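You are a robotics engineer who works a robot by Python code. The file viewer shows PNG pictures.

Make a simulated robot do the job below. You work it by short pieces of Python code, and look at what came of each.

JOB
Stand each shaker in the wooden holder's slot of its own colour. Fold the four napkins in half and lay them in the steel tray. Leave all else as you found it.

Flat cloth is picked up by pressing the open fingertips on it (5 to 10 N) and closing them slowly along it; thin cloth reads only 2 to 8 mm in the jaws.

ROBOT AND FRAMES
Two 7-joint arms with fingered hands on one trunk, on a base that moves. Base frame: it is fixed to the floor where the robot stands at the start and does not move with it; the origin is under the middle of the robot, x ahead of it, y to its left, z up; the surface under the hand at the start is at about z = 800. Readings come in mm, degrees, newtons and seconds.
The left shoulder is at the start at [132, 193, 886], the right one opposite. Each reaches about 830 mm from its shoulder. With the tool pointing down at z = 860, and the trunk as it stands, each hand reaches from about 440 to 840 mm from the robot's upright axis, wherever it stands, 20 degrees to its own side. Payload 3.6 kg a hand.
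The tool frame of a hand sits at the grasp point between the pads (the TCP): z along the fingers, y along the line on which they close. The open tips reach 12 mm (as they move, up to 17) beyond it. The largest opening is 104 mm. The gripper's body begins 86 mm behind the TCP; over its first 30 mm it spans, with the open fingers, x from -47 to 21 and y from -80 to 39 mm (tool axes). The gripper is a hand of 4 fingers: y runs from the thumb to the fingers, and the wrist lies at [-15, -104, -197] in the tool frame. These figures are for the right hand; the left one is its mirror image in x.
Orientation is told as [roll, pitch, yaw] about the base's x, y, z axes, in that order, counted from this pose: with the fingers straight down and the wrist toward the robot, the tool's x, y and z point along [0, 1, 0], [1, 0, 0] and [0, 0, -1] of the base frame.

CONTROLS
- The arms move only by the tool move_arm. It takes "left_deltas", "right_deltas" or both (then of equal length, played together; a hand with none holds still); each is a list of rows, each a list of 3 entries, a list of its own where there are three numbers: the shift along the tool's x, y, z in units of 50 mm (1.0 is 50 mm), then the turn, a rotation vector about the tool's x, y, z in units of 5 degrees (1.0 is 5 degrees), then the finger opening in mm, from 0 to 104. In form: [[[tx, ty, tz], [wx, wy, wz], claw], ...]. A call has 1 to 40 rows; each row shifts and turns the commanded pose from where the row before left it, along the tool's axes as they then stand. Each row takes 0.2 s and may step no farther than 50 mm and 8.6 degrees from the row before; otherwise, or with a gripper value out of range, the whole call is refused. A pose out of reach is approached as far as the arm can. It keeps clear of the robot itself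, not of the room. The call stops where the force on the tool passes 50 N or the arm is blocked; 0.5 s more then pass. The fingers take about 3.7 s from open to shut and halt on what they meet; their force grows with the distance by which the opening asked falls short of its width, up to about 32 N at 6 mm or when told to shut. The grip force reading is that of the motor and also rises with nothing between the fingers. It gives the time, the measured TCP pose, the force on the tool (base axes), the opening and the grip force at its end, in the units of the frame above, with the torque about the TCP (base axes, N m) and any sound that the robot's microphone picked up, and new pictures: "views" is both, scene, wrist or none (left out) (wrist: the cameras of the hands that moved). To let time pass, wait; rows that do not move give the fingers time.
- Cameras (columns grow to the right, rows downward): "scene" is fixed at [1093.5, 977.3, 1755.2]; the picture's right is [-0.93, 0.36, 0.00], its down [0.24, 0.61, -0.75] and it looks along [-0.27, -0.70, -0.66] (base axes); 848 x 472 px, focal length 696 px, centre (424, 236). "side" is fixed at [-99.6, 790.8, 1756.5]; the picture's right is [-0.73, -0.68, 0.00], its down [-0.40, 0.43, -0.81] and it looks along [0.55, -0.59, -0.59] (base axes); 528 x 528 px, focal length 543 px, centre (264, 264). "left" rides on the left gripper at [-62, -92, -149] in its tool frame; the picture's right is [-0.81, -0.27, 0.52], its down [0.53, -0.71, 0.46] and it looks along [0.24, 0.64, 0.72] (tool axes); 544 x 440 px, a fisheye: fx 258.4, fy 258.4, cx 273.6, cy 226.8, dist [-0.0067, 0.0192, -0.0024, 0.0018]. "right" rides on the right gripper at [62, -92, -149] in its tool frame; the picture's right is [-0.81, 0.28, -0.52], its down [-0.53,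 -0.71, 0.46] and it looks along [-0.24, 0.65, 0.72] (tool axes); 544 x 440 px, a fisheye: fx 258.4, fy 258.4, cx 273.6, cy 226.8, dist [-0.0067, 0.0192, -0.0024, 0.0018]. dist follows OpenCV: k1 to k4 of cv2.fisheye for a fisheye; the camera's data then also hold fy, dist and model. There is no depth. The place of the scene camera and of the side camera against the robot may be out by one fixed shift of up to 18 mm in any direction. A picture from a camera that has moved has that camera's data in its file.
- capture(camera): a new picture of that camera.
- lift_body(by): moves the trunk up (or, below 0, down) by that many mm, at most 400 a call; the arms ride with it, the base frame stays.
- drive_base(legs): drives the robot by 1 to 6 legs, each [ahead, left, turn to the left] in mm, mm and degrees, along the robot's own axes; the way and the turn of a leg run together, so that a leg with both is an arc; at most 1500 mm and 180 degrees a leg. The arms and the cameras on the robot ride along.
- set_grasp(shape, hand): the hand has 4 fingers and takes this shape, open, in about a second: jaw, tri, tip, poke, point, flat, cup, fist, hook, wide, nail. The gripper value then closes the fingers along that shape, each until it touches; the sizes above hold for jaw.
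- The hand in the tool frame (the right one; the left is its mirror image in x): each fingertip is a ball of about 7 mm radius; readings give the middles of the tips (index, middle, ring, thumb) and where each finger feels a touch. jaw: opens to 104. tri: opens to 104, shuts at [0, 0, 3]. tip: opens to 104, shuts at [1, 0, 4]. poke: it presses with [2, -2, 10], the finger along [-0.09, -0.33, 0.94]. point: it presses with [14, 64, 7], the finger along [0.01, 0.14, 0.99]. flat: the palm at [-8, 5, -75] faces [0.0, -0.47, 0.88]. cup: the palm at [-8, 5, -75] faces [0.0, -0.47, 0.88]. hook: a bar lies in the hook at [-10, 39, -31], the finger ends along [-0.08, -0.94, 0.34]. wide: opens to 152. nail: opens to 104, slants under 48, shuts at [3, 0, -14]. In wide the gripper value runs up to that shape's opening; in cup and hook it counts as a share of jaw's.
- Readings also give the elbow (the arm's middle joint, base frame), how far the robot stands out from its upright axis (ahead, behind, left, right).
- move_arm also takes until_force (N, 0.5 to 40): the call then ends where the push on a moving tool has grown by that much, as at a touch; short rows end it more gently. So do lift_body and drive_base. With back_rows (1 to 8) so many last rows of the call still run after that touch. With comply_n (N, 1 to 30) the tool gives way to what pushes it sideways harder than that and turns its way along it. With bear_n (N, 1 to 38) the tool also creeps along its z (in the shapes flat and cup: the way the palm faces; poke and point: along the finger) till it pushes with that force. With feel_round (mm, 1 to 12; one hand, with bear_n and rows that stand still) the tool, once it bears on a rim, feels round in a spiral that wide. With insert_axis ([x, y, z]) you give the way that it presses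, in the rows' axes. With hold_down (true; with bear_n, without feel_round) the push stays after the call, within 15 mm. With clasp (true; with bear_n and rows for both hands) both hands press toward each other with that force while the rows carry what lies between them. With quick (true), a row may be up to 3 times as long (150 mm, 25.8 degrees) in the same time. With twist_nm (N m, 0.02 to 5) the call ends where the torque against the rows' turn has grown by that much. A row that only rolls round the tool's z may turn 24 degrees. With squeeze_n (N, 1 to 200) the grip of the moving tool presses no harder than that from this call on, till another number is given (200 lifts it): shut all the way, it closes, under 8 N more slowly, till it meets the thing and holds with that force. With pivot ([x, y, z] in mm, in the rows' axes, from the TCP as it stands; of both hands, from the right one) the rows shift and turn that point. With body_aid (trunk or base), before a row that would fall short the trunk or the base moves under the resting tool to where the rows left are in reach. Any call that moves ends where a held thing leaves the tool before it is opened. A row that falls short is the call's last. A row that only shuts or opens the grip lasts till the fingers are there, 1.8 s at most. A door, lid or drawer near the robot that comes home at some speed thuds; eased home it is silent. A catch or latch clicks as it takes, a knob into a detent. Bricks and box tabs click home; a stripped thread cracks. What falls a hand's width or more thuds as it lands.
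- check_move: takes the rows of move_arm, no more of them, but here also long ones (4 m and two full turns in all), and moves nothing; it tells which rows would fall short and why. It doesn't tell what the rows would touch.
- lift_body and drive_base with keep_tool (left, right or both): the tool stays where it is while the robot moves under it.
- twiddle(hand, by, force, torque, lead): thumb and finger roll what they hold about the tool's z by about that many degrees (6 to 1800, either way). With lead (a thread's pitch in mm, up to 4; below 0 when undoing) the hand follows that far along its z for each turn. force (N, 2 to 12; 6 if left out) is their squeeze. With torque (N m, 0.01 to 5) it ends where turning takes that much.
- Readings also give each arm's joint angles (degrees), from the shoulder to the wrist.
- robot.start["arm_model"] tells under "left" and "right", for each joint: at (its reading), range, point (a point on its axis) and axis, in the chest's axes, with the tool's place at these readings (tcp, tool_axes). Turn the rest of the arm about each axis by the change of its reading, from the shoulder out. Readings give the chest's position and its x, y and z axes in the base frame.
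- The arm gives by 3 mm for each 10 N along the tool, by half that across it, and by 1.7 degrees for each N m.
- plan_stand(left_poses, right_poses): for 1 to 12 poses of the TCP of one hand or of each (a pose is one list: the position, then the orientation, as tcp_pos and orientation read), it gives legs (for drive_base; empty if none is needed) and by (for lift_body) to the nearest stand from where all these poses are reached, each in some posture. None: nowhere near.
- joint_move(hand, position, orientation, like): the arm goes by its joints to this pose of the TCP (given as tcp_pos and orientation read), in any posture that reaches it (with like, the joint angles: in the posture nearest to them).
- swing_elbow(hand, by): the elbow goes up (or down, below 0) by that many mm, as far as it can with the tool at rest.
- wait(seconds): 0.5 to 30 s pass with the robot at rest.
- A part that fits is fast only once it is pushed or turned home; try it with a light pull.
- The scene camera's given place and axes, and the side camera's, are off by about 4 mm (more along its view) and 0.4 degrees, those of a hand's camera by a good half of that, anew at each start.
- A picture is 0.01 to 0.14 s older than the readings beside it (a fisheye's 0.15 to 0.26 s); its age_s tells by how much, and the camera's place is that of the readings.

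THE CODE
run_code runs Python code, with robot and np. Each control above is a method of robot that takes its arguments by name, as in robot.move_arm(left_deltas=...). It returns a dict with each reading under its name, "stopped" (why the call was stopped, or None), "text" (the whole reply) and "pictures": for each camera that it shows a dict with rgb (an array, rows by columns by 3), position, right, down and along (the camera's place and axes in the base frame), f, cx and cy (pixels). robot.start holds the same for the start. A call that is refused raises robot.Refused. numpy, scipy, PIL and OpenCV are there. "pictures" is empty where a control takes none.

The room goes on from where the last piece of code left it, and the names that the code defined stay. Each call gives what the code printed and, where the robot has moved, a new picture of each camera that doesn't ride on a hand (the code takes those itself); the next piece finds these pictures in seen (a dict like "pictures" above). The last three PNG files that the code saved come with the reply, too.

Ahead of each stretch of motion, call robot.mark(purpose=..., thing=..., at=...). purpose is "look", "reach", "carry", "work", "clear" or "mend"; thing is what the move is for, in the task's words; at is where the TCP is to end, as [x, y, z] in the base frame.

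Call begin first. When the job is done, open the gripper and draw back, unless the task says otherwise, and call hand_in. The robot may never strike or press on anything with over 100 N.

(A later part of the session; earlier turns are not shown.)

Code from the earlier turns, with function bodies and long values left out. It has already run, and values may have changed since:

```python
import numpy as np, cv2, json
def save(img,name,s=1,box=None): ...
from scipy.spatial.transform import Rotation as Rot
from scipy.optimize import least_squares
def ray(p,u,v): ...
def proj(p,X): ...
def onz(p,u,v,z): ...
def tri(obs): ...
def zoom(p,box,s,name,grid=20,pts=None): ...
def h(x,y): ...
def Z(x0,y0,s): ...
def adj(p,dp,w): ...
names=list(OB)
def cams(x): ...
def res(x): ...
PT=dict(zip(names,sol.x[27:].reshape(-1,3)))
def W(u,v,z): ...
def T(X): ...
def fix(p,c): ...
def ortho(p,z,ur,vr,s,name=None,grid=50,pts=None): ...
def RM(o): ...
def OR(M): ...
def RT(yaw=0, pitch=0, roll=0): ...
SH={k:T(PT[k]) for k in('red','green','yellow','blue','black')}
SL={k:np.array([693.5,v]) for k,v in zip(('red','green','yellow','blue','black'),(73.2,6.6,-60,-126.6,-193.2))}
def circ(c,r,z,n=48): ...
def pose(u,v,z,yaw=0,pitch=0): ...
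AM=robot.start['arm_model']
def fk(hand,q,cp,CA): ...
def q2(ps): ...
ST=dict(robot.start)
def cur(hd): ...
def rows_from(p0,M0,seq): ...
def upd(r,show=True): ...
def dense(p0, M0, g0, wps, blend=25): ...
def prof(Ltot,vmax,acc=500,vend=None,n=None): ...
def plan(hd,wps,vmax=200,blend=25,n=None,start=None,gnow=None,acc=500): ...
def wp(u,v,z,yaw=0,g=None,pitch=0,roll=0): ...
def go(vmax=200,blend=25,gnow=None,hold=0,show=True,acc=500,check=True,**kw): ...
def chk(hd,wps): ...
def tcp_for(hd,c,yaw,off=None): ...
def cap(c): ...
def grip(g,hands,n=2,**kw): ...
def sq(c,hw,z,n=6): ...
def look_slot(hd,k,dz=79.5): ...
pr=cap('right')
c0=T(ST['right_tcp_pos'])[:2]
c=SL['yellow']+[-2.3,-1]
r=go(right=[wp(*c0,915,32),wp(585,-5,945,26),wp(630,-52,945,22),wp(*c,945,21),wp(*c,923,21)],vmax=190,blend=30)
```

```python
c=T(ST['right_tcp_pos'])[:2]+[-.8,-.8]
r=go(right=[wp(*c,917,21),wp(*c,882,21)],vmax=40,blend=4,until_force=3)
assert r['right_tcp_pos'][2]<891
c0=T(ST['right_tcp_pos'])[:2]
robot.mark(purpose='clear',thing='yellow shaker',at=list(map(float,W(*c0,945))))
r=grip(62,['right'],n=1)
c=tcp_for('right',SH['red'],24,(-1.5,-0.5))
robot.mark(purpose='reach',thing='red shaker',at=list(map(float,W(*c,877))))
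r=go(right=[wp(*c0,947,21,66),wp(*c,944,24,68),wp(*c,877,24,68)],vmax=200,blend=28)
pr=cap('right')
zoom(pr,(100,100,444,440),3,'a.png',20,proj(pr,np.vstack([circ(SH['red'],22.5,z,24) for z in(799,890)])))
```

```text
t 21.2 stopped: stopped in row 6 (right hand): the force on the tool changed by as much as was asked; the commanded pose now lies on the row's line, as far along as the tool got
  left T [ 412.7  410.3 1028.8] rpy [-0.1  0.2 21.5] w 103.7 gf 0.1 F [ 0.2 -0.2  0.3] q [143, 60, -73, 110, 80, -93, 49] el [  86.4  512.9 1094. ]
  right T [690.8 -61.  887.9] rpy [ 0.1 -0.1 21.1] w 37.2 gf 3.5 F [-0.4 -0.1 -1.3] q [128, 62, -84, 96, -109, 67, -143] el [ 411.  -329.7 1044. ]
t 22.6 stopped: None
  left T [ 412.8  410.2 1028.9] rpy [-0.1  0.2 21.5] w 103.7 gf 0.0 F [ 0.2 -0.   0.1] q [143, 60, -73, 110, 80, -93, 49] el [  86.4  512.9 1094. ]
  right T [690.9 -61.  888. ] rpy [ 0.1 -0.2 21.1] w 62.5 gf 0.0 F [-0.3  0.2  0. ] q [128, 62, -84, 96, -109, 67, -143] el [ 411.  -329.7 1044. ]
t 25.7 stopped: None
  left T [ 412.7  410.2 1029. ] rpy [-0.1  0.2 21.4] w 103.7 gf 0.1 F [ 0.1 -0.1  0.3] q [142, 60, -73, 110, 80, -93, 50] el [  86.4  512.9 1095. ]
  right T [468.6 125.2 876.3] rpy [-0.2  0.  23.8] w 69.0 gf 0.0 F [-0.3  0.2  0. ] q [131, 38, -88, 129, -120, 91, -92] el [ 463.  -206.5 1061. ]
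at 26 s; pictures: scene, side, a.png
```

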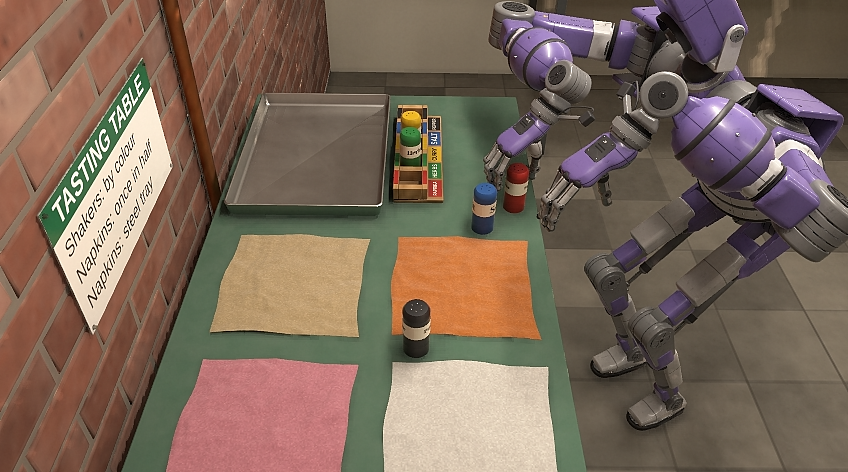

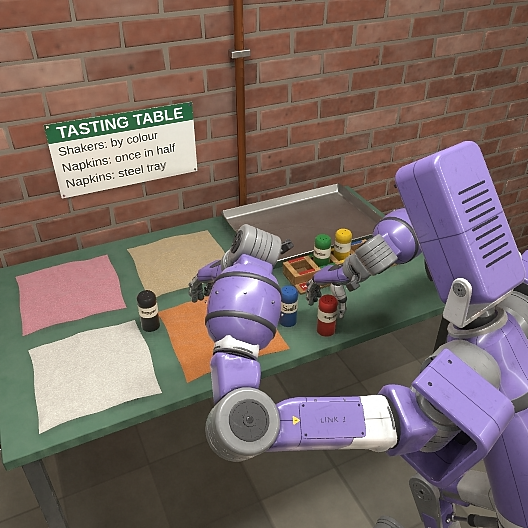

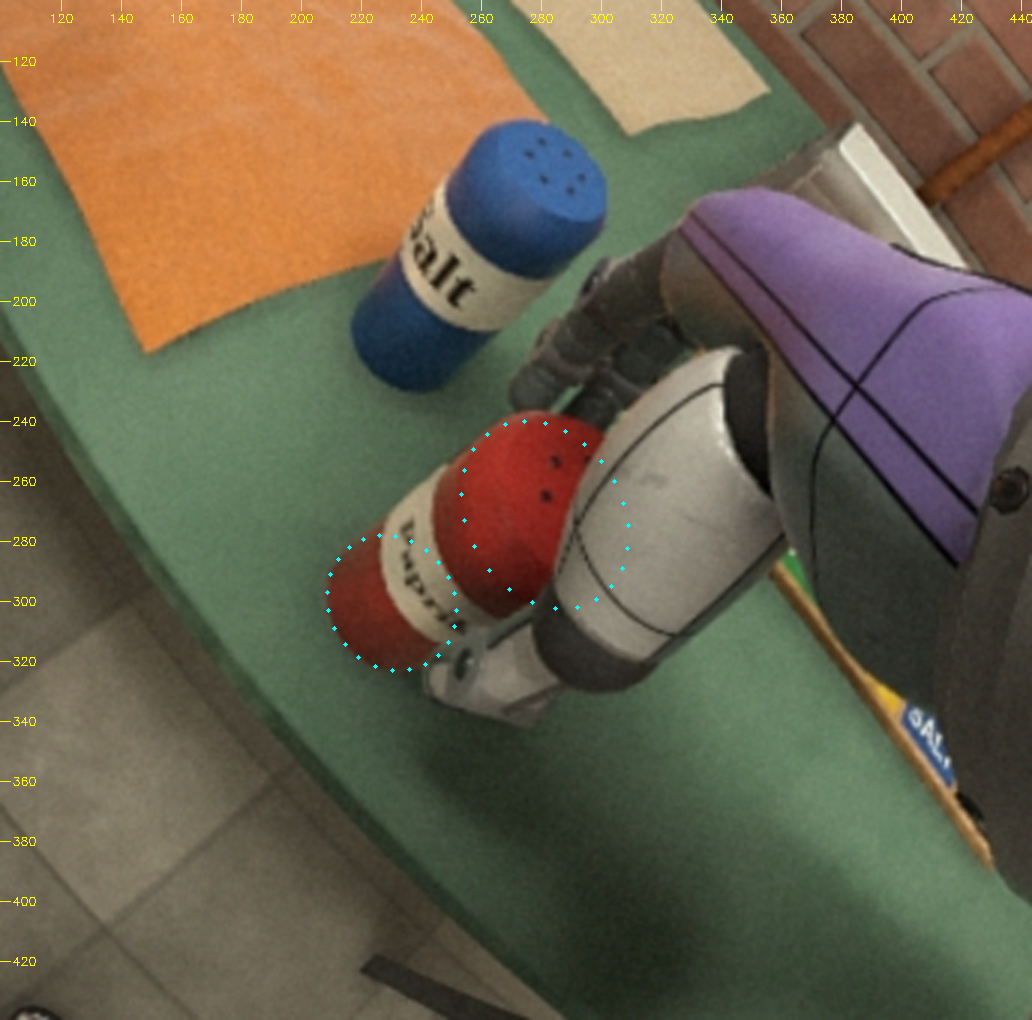

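```python
r=grip(36,['right'],n=2,squeeze_n=14); print(r.get('right_touch'))
assert r['right_gripper_force']>3
c0=T(ST['right_tcp_pos'])[:2]; c=SL['red']+[-2.6,-1.2]
robot.mark(purpose='carry',thing='red shaker',at=list(map(float,W(*c,887))))
r=go(right=[wp(*c0,912,24),wp(570,92,945,23),wp(630,76,945,22),wp(*c,945,21),wp(*c,922,21)],vmax=190,blend=30)
print(r['right_fingertips'],r.get('right_touch'))
V=look_slot('right','red',78)
```

```text
t 27.1 stopped: None
  left T [ 412.7  410.2 1029. ] rpy [-0.1  0.2 21.4] w 103.7 gf 0.0 F [0.3 0.1 0.5] q [142, 60, -73, 110, 80, -93, 50] el [  86.4  512.9 1095. ]
  right T [468.7 125.4 876.7] rpy [-0.2  0.  23.8] w 37.8 gf 13.8 F [-0.6  0.2  0.6] q [132, 38, -88, 129, -120, 91, -92] el [ 463.  -206.5 1061. ]
[[5.8, 21.1, 3.8], [-9.0, 19.6, 4.7], None, [1.3, -24.2, 2.4]]
t 29.5 stopped: None
  left T [ 412.8  410.2 1028.9] rpy [-0.1  0.2 21.5] w 103.7 gf 0.0 F [0.4 0.1 0.1] q [142, 60, -73, 110, 80, -93, 49] el [  86.4  512.9 1094. ]
  right T [691.8  72.8 921.2] rpy [ 0.   0.  21.2] w 37.2 gf 6.6 F [-0.3  0.1 -1.2] q [132, 41, -84, 85, -112, 74, -134] el [ 458.6 -225.4 1065. ]
[[6.6, 24.9, 3.2], [-11.0, 24.0, 4.4], [-27.9, 17.9, 0.1], [0.1, -30.8, 2.9]] [[5.8, 20.2, 3.8], [-9.8, 18.8, 4.8], None, [0.5, -23.7, 3.1]]
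at 29 s; pictures: scene, side, a.png, b.png, c.png
```

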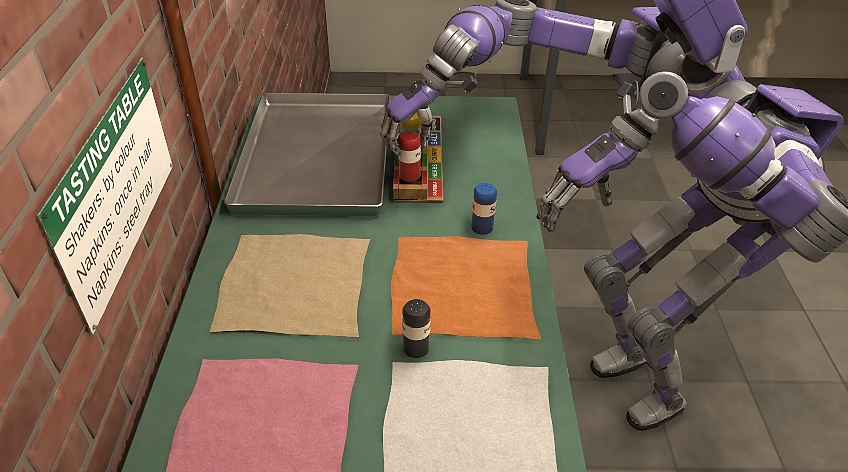

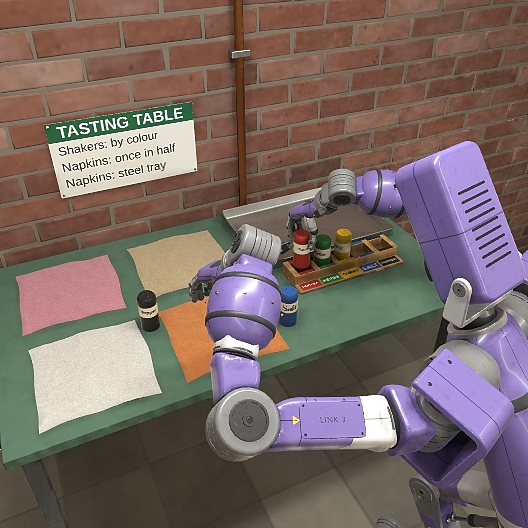

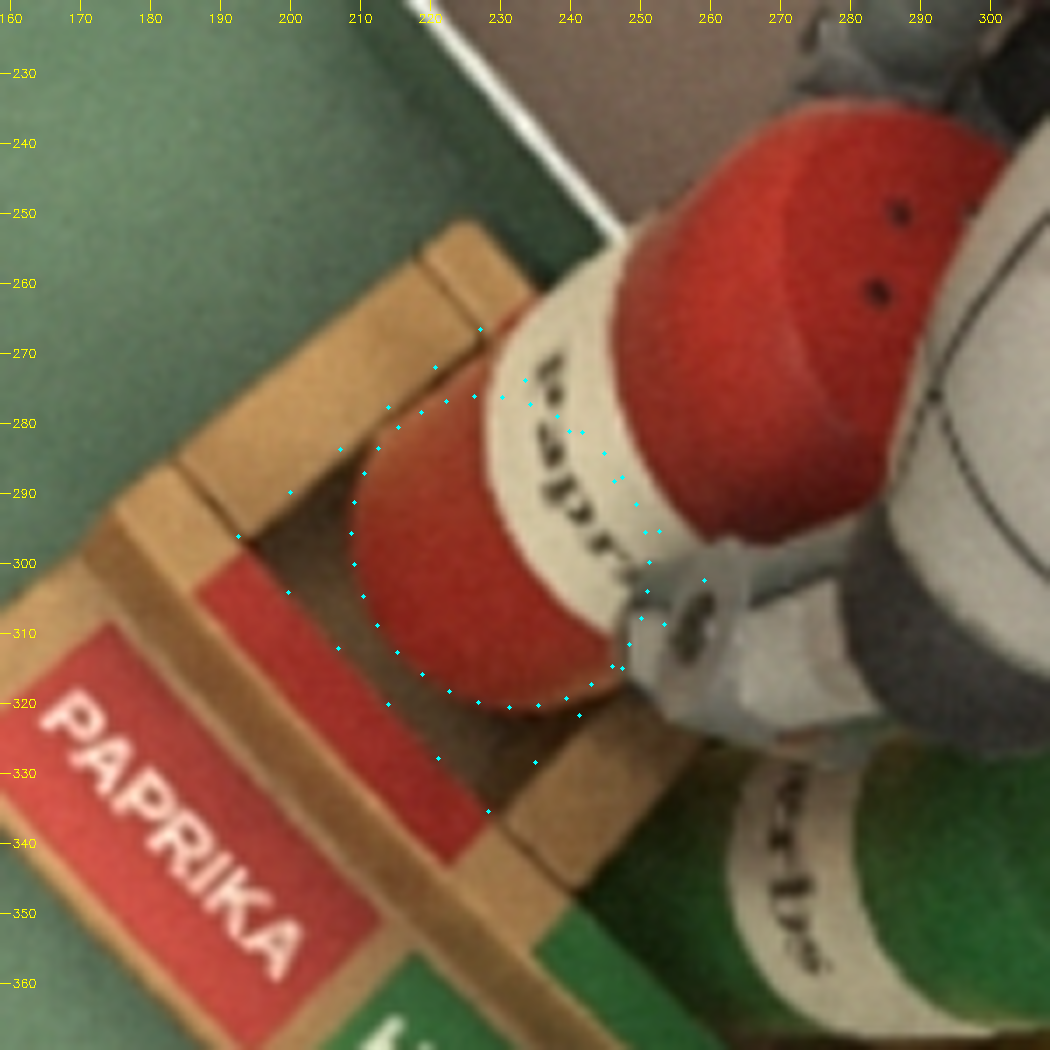

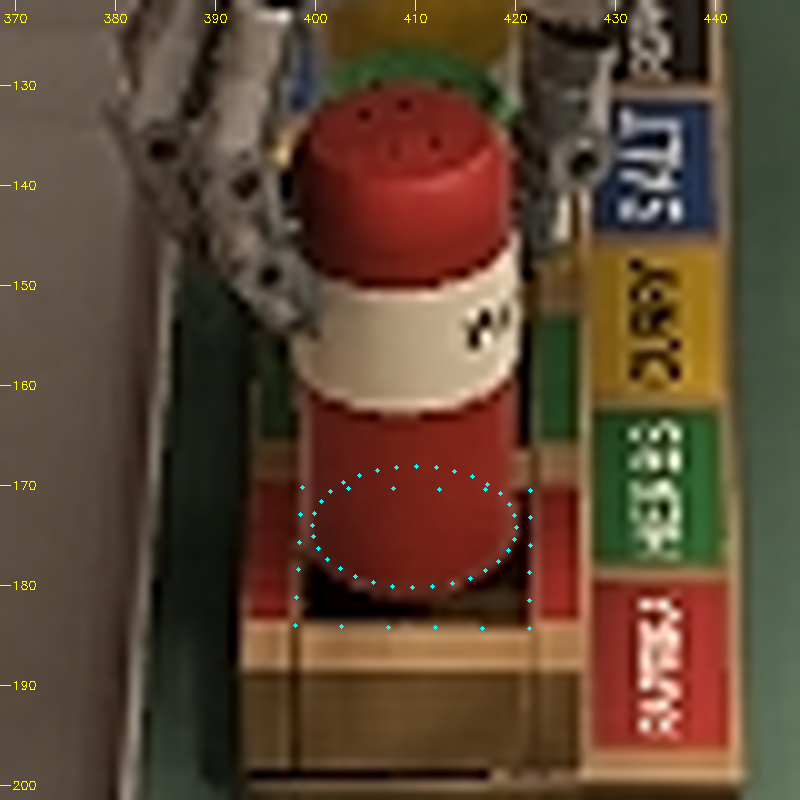

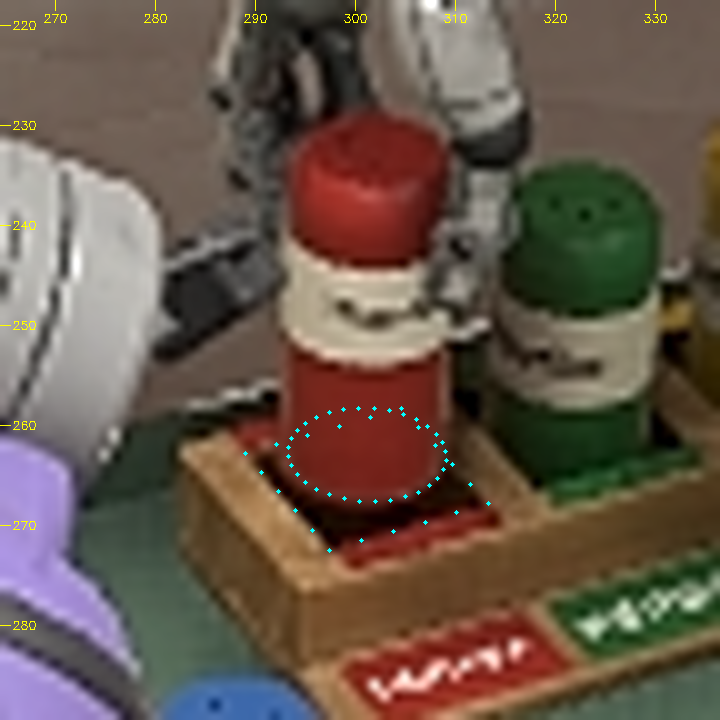

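```python
c=T(ST['right_tcp_pos'])[:2]+[-.6,-.9]
r=go(right=[wp(*c,917,21),wp(*c,881,21)],vmax=40,blend=4,until_force=3)
assert r['right_tcp_pos'][2]<890
c0=T(ST['right_tcp_pos'])[:2]
robot.mark(purpose='clear',thing='red shaker',at=list(map(float,W(*c0,945))))
r=grip(62,['right'],n=1)
c=tcp_for('right',SH['blue'],32,(-1.5,-0.5))
robot.mark(purpose='reach',thing='blue shaker',at=list(map(float,W(*c,877))))
r=go(right=[wp(*c0,947,21,66),wp(*c,944,32,68),wp(*c,877,32,68)],vmax=200,blend=28)
pr=cap('right')
zoom(pr,(100,100,444,440),3,'a.png',20,proj(pr,np.vstack([circ(SH['blue'],22.5,z,24) for z in(799,890)])))
```

```text
t 31.7 stopped: stopped in row 6 (right hand): the force on the tool changed by as much as was asked; the commanded pose now lies on the row's line, as far along as the tool got
  left T [ 412.7  410.2 1028.9] rpy [-0.1  0.2 21.5] w 103.7 gf 0.1 F [ 0.1 -0.1  0.2] q [142, 60, -73, 110, 80, -93, 49] el [  86.4  512.9 1094. ]
  right T [690.2  72.1 886.8] rpy [ 0.   0.  21.2] w 37.0 gf 5.6 F [-0.2  0.  -0.9] q [129, 42, -85, 87, -115, 71, -132] el [ 458.5 -230.8 1050. ]
t 33.1 stopped: None
  left T [ 412.8  410.2 1028.9] rpy [-0.1  0.2 21.4] w 103.7 gf 0.1 F [0.  0.  0.2] q [142, 60, -73, 110, 80, -93, 49] el [  86.4  512.9 1094. ]
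  right T [690.7  71.6 886.9] rpy [ 0.   0.  21.2] w 63.5 gf 0.1 F [ 0.  -0.1  0.1] q [129, 42, -85, 87, -115, 71, -132] el [ 458.5 -230.8 1049. ]
t 35.8 stopped: None
  left T [ 412.9  410.3 1028.7] rpy [-0.1  0.2 21.4] w 103.7 gf 0.1 F [0.  0.  0.1] q [142, 60, -73, 110, 80, -92, 50] el [  86.4  512.9 1095. ]
  right T [541.2 197.3 876.5] rpy [-0.1  0.  31.8] w 69.3 gf 0.0 F [-0.2  0.   0.4] q [130, 29, -87, 105, -120, 78, -112] el [ 469.3 -159.1 1055. ]
at 36 s; pictures: scene, side, a.png
```

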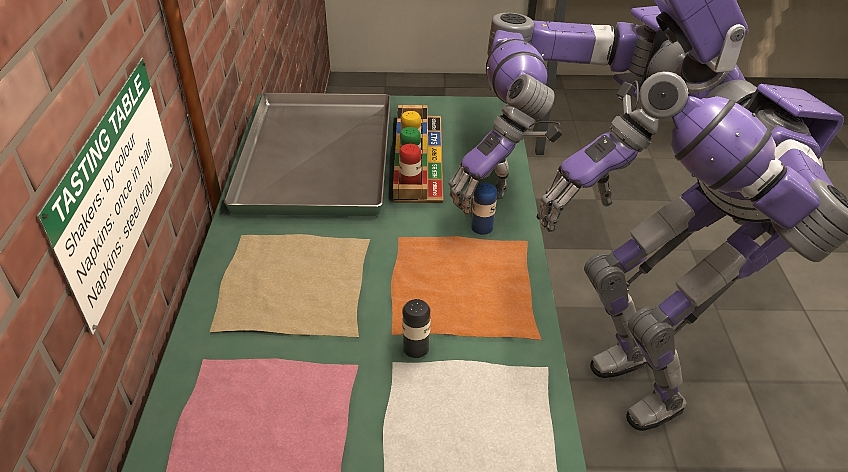

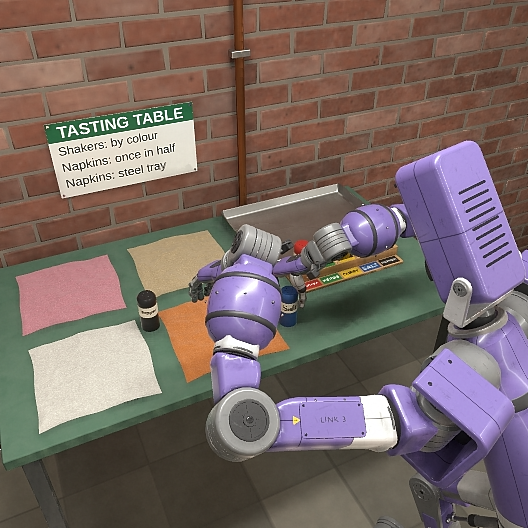

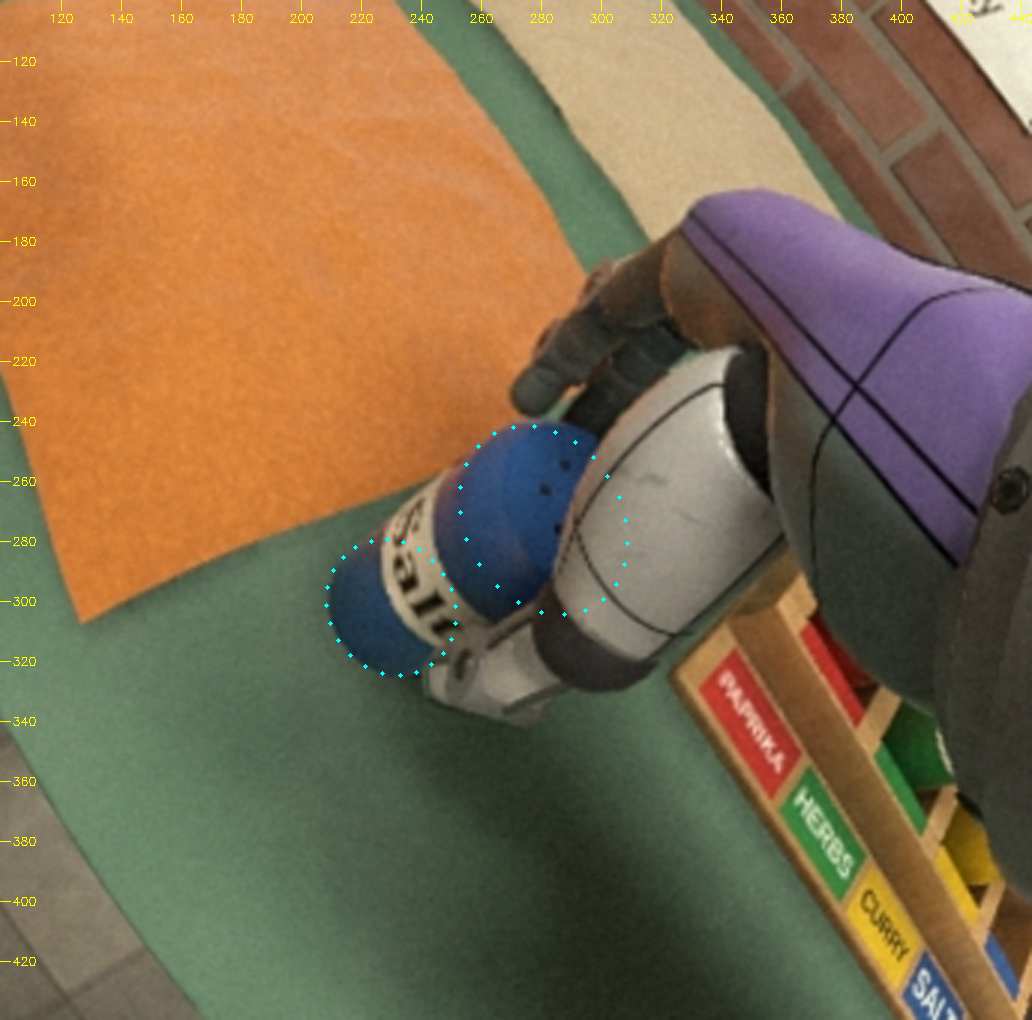

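```python
r=grip(36,['right'],n=2,squeeze_n=14); print(r.get('right_touch'))
assert r['right_gripper_force']>3
c0=T(ST['right_tcp_pos'])[:2]; c=SL['blue']+[-2.6,-1.4]
robot.mark(purpose='carry',thing='blue shaker',at=list(map(float,W(*c,887))))
r=go(right=[wp(*c0,915,32),wp(575,60,945,26),wp(600,-90,945,20),wp(640,-124,945,17),wp(*c,945,15),wp(*c,922,15)],vmax=210,blend=30)
print(r['right_fingertips'],r.get('right_touch'))
V=look_slot('right','blue',78.5)
```

```text
t 37.5 stopped: None
  left T [ 412.8  410.2 1028.9] rpy [-0.1  0.2 21.4] w 103.7 gf 0.1 F [ 0.1 -0.1  0. ] q [142, 60, -73, 110, 80, -92, 50] el [  86.4  512.9 1095. ]
  right T [541.2 197.3 877.1] rpy [-0.1  0.  31.8] w 37.6 gf 9.5 F [-0.3  0.1  0.4] q [130, 29, -87, 105, -120, 78, -112] el [ 469.3 -159.1 1055. ]
[[4.8, 20.2, 4.4], [-10.3, 18.9, 4.2], None, [1.0, -24.4, 3.2]]
t 40.8 stopped: None
  left T [ 412.9  410.2 1028.6] rpy [ 0.   0.2 21.4] w 103.7 gf 0.1 F [0.1 0.  0. ] q [142, 60, -73, 111, 80, -92, 50] el [  85.1  513.5 1096. ]
  right T [ 690.7 -128.6  921. ] rpy [ 0.2  0.3 14.8] w 36.9 gf 5.6 F [-0.1  0.2 -1. ] q [130, 69, -81, 96, -107, 72, -146] el [ 384.9 -359.1 1052. ]
[[6.4, 24.7, 3.8], [-11.0, 23.7, 3.5], [-27.8, 18.0, 0.6], [1.2, -29.9, 2.7]] [[6.4, 19.7, 4.0], [-9.1, 19.9, 4.6], None, [-0.5, -24.4, 3.0]]
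at 41 s; pictures: scene, side, a.png, b.png, c.png
```

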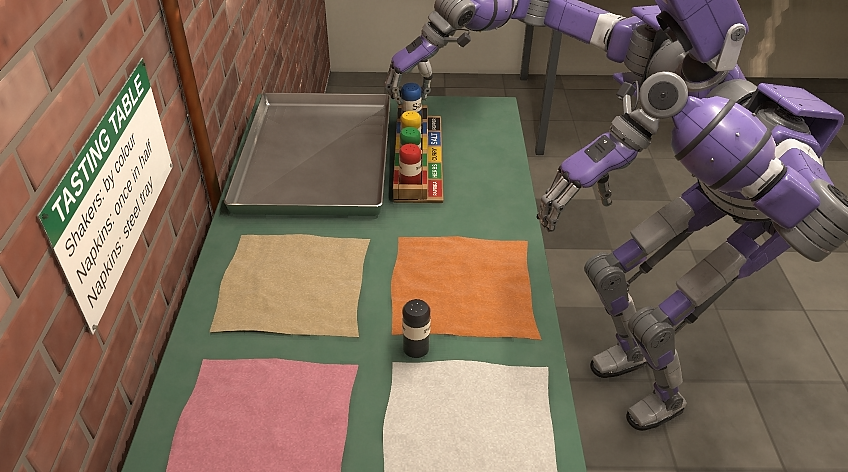

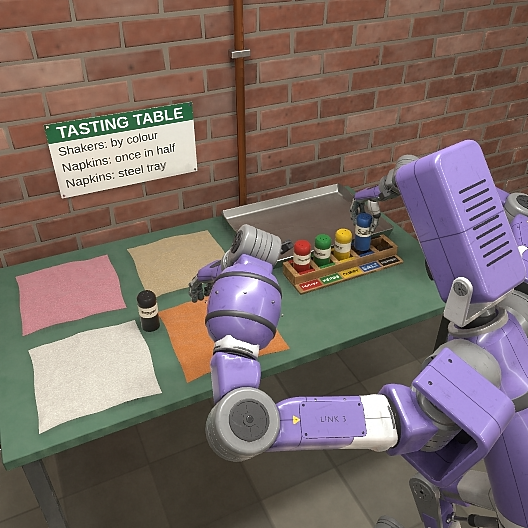

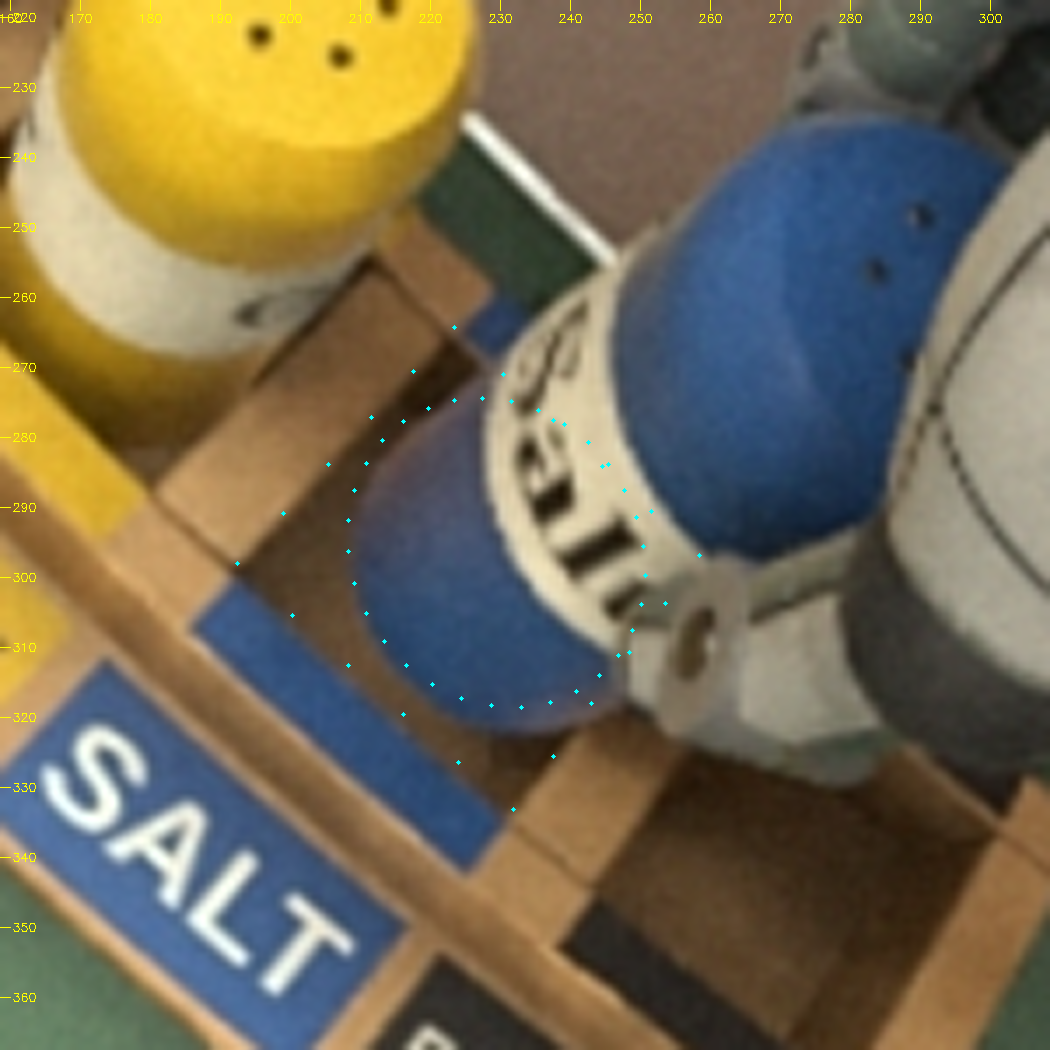

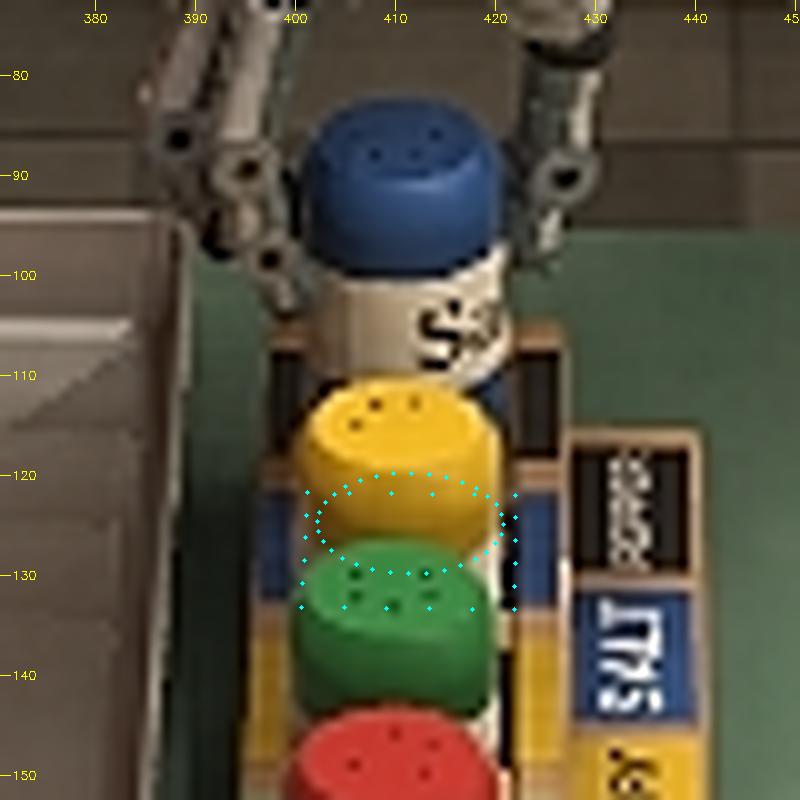

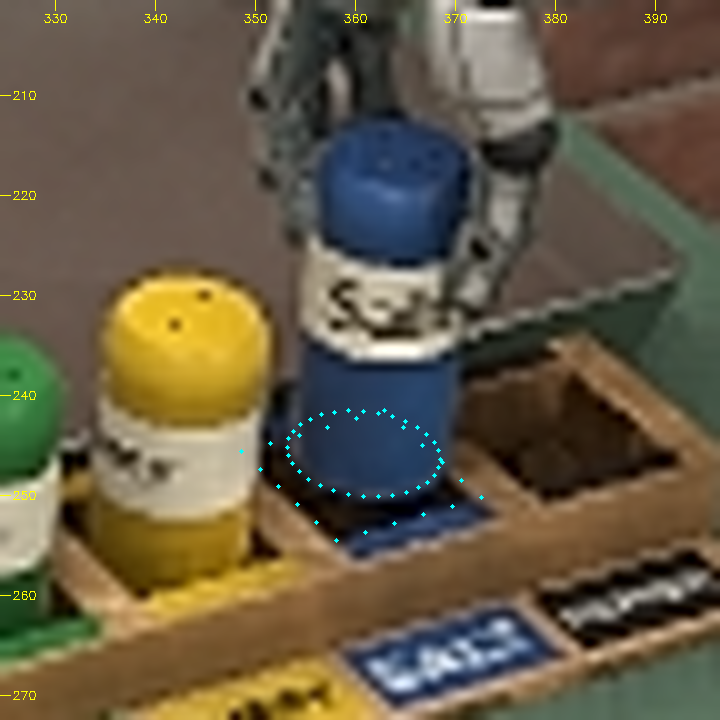

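```python
c=T(ST['right_tcp_pos'])[:2]+[1,2]
r=go(right=[wp(*c,917,15),wp(*c,881,15)],vmax=40,blend=4,until_force=3)
assert r['right_tcp_pos'][2]<890
c0=T(ST['right_tcp_pos'])[:2]
robot.mark(purpose='clear',thing='blue shaker',at=list(map(float,W(*c0,945))))
r=grip(62,['right'],n=1)
# own IK to judge stands
def chest_at(u,v,hdg):
    Rz=Rot.from_euler('z',hdg-21.2,degrees=True).as_matrix()
    return W(u,v,0)+Rz@np.array([77.7,0,1047.4]), Rz@np.array([[0.8082,0,-0.5889],[0,1,0],[0.5889,0,0.8082]]).T
def ik(hd,X,M,stand,q0):
    cp,CA=chest_at(*stand); rg=np.array(AM[hd]['range']); q0=np.array(q0,float)
    def f(q):
        x,m,pp=fk(hd,q,cp,CA)
        return np.r_[(x-X),Rot.from_matrix(m@M.T).as_rotvec(degrees=True)*5,(q-q0)*0.01,(pp[3,2]-1060)*.01]
    s=least_squares(f,np.clip(q0,rg[:,0]+6,rg[:,1]-6),bounds=(rg[:,0]+5,rg[:,1]-5))
    return s.x,np.linalg.norm(s.fun[:6]),fk(hd,s.x,cp,CA)[2]
qL=ST['left_joint angles']; qR=ST['right_joint angles']
for stand in[(0,2,21),(100,50,0),(140,50,0),(140,100,0),(140,0,0),(140,100,-10),(100,100,-10)]:
    out=[]
    for (u,v,z,yaw) in[(675,518,877,20),(675,518,945,20),(600,100,945,-10),(693,-193,945,-30),(693,-193,887,-30)]:
        q,e,pp=ik('left',W(u,v,z),RT(yaw),stand,qL); out.append((round(e),np.round(q).astype(int).tolist()))
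    print(stand); [print('   ',o) for o in out]
```

```text
t 43.0 stopped: stopped in row 6 (right hand): the force on the tool changed by as much as was asked; the commanded pose now lies on the row's line, as far along as the tool got
  left T [ 412.7  410.3 1028.8] rpy [-0.1  0.2 21.5] w 103.7 gf 0.1 F [0.3 0.  0. ] q [142, 60, -73, 111, 80, -92, 50] el [  85.1  513.5 1096. ]
  right T [ 691.7 -126.7  886.9] rpy [ 0.1  0.  15.1] w 36.9 gf 7.7 F [-0.1  0.1 -1. ] q [126, 70, -82, 97, -110, 68, -144] el [ 383.8 -361.7 1042. ]
t 44.5 stopped: None
  left T [ 412.8  410.2 1028.9] rpy [-0.1  0.2 21.5] w 103.7 gf 0.2 F [ 0.1 -0.1  0. ] q [142, 60, -73, 111, 80, -92, 50] el [  85.1  513.5 1096. ]
  right T [ 691.8 -126.7  887. ] rpy [ 0.1 -0.1 15.1] w 62.5 gf 0.0 F [-0.  -0.2 -0.1] q [126, 70, -82, 97, -110, 67, -144] el [ 382.8 -362.1 1042. ]
(0, 2, 21)
    (15, [127, 11, -67, 11, 68, -57, -2])
    (22, [133, 11, -63, 11, 64, -63, -2])
    (0, [130, 7, -76, 79, 67, -77, 42])
    (122, [137, -18, -90, 57, 80, -47, 33])
    (120, [129, -18, -90, 58, 72, -46, 34])
(100, 50, 0)
    (0, [133, 78, -91, 93, 69, -65, 39])
    (0, [135, 75, -81, 89, 72, -76, 34])
    (0, [130, 37, -73, 122, 68, -94, 71])
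    (0, [132, -18, -74, 51, 63, -75, 39])
    (0, [130, -15, -86, 55, 67, -67, 45])
(140, 50, 0)
    (0, [132, 85, -89, 102, 69, -67, 40])
    (0, [136, 82, -82, 99, 73, -78, 36])
    (0, [130, 38, -71, 130, 70, -98, 78])
    (0, [131, -14, -75, 65, 61, -80, 48])
    (0, [130, -12, -86, 68, 63, -71, 54])
(140, 100, 0)
    (0, [133, 83, -90, 109, 65, -71, 50])
    (0, [136, 80, -82, 106, 70, -81, 45])
    (0, [130, 27, -72, 125, 67, -101, 82])
    (20, [141, -18, -90, 59, 76, -67, 52])
    (17, [133, -18, -90, 60, 67, -66, 55])
(140, 0, 0)
    (0, [131, 86, -88, 93, 73, -64, 30])
    (0, [136, 83, -82, 90, 75, -75, 26])
    (0, [131, 49, -71, 133, 72, -94, 72])
    (0, [131, -4, -75, 77, 63, -81, 50])
    (0, [130, -2, -86, 80, 63, -73, 56])
(140, 100, -10)
    (0, [124, 99, -81, 113, 67, -70, 47])
    (0, [132, 96, -75, 110, 71, -82, 42])
    (0, [131, 40, -71, 133, 70, -104, 86])
    (0, [131, -9, -75, 64, 59, -82, 52])
    (0, [130, -7, -86, 68, 62, -74, 58])
(100, 100, -10)
    (0, [128, 92, -85, 105, 66, -70, 46])
    (0, [136, 89, -80, 101, 70, -81, 41])
    (0, [131, 41, -73, 126, 67, -99, 79])
    (0, [132, -12, -75, 52, 60, -77, 43])
    (0, [130, -9, -86, 56, 64, -69, 49])
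at 44 s; pictures: scene, side
```

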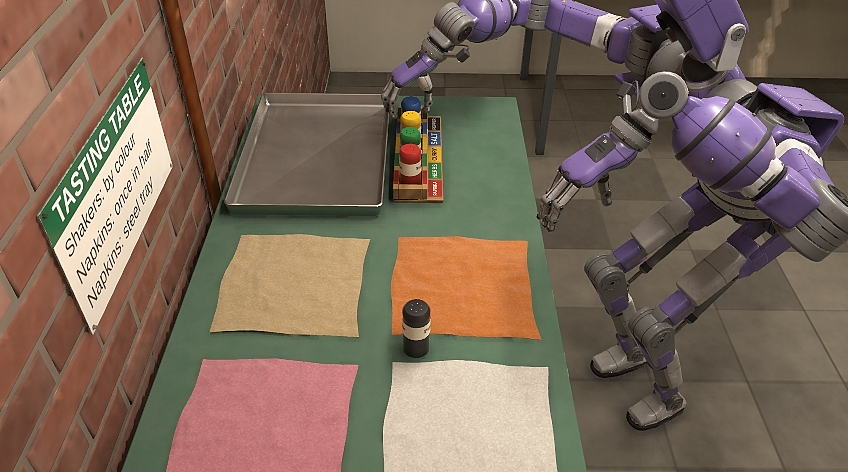

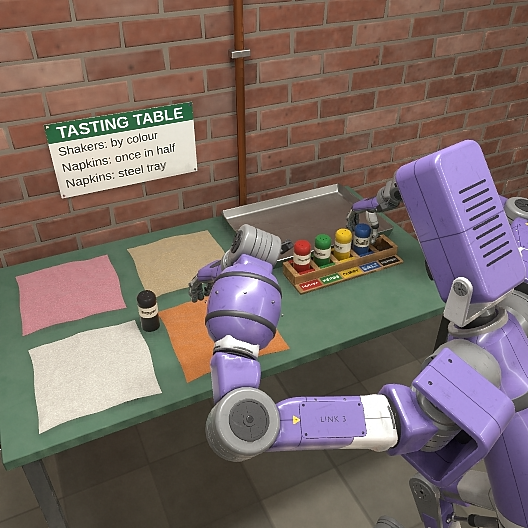

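```python
def stand():
    x,y,a=ST['robot x, y, heading']; t=T([x,y,0]); return np.array([t[0],t[1],a+21.2])
def drive_to(u,v,hdg=0,**kw):
    s=stand(); d=np.array([u-s[0],v-s[1]]); th=np.radians(hdg-s[2]); a=-(np.radians(s[2])+th/2)
    d=np.array([[np.cos(a),-np.sin(a)],[np.sin(a),np.cos(a)]])@d
    if abs(th)>1e-3: d=d/(np.sin(th/2)/(th/2))
    r=upd(robot.drive_base(legs=[[float(d[0]),float(d[1]),float(np.degrees(th))]],**kw)); print('stand',stand(),r['stands out'])
    return r
e=T([545,-410,990])
robot.mark(purpose='clear',thing='blue shaker',at=[545,-410,990])
r=go(right=[wp(*c0,955,15,62),wp(*e,15,50)],vmax=170,blend=28)
robot.mark(purpose='reach',thing='black shaker',at=list(map(float,W(*SH['black'][:2],877))))
r=drive_to(140,0,0)
```

```text
t 46.1 stopped: None
  left T [ 412.7  410.3 1028.8] rpy [-0.1  0.2 21.5] w 103.7 gf 0.1 F [0.4 0.1 0.2] q [142, 60, -73, 111, 80, -92, 50] el [  85.1  513.5 1096. ]
  right T [ 656.3 -184.1  990.1] rpy [ 0.1 -0.1 15.2] w 46.4 gf 0.0 F [-0.2 -0.2 -0.2] q [135, 77, -73, 98, -101, 82, -153] el [ 354.3 -388.1 1062. ]
t 48.1 stopped: None
  left T [ 673.  232. 1029.] rpy [-0.1  0.2  0.4] w 103.7 gf 0.0 F [ 0.4 -0.1  0.1] q [142, 60, -73, 111, 80, -92, 50] el [ 405.2  445.7 1096. ]
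  right T [ 686.  -410.6  990.3] rpy [-0.3  0.  -5.9] w 50.0 gf 0.1 F [-0.2  0.2  0. ] q [135, 76, -73, 98, -101, 82, -153] el [ 332.1 -491.1 1062. ]
stand [144.   -6.7  -0.2] [610.0, 290.0, 520.0, 550.0]
at 48 s; pictures: scene, side
```

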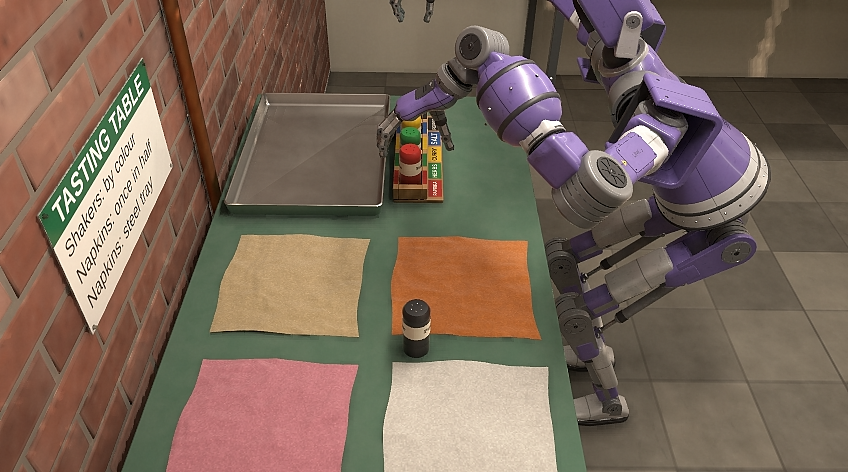

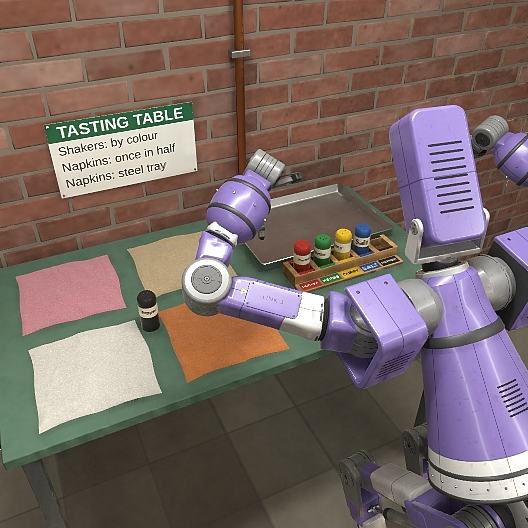

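```python
pl=cap('left'); prr=cap('right')
pts=np.vstack([[PT[n] for n in names if n[:2] in('or','be','pk','wh','h_','hb')],circ(SH['black'],22.5,799,24),circ(SH['black'],22.5,890,24),[W(*SL[k],909) for k in SL]])
zoom(pl,(0,0,544,440),2.4,'a.png',20,proj(pl,pts))
zoom(prr,(0,0,544,440),2.4,'b.png',20,proj(prr,pts))
print(chk('left',[wp(675,518,945,10),wp(675,518,877,10),wp(675,518,945,10),wp(610,200,945,-5),wp(600,-150,945,-22),wp(640,-193,945,-25),wp(693,-193,945,-25),wp(693,-193,887,-25)]))
```

```text
every row is in reach
at 48 s; pictures: scene, side, a.png, b.png
```

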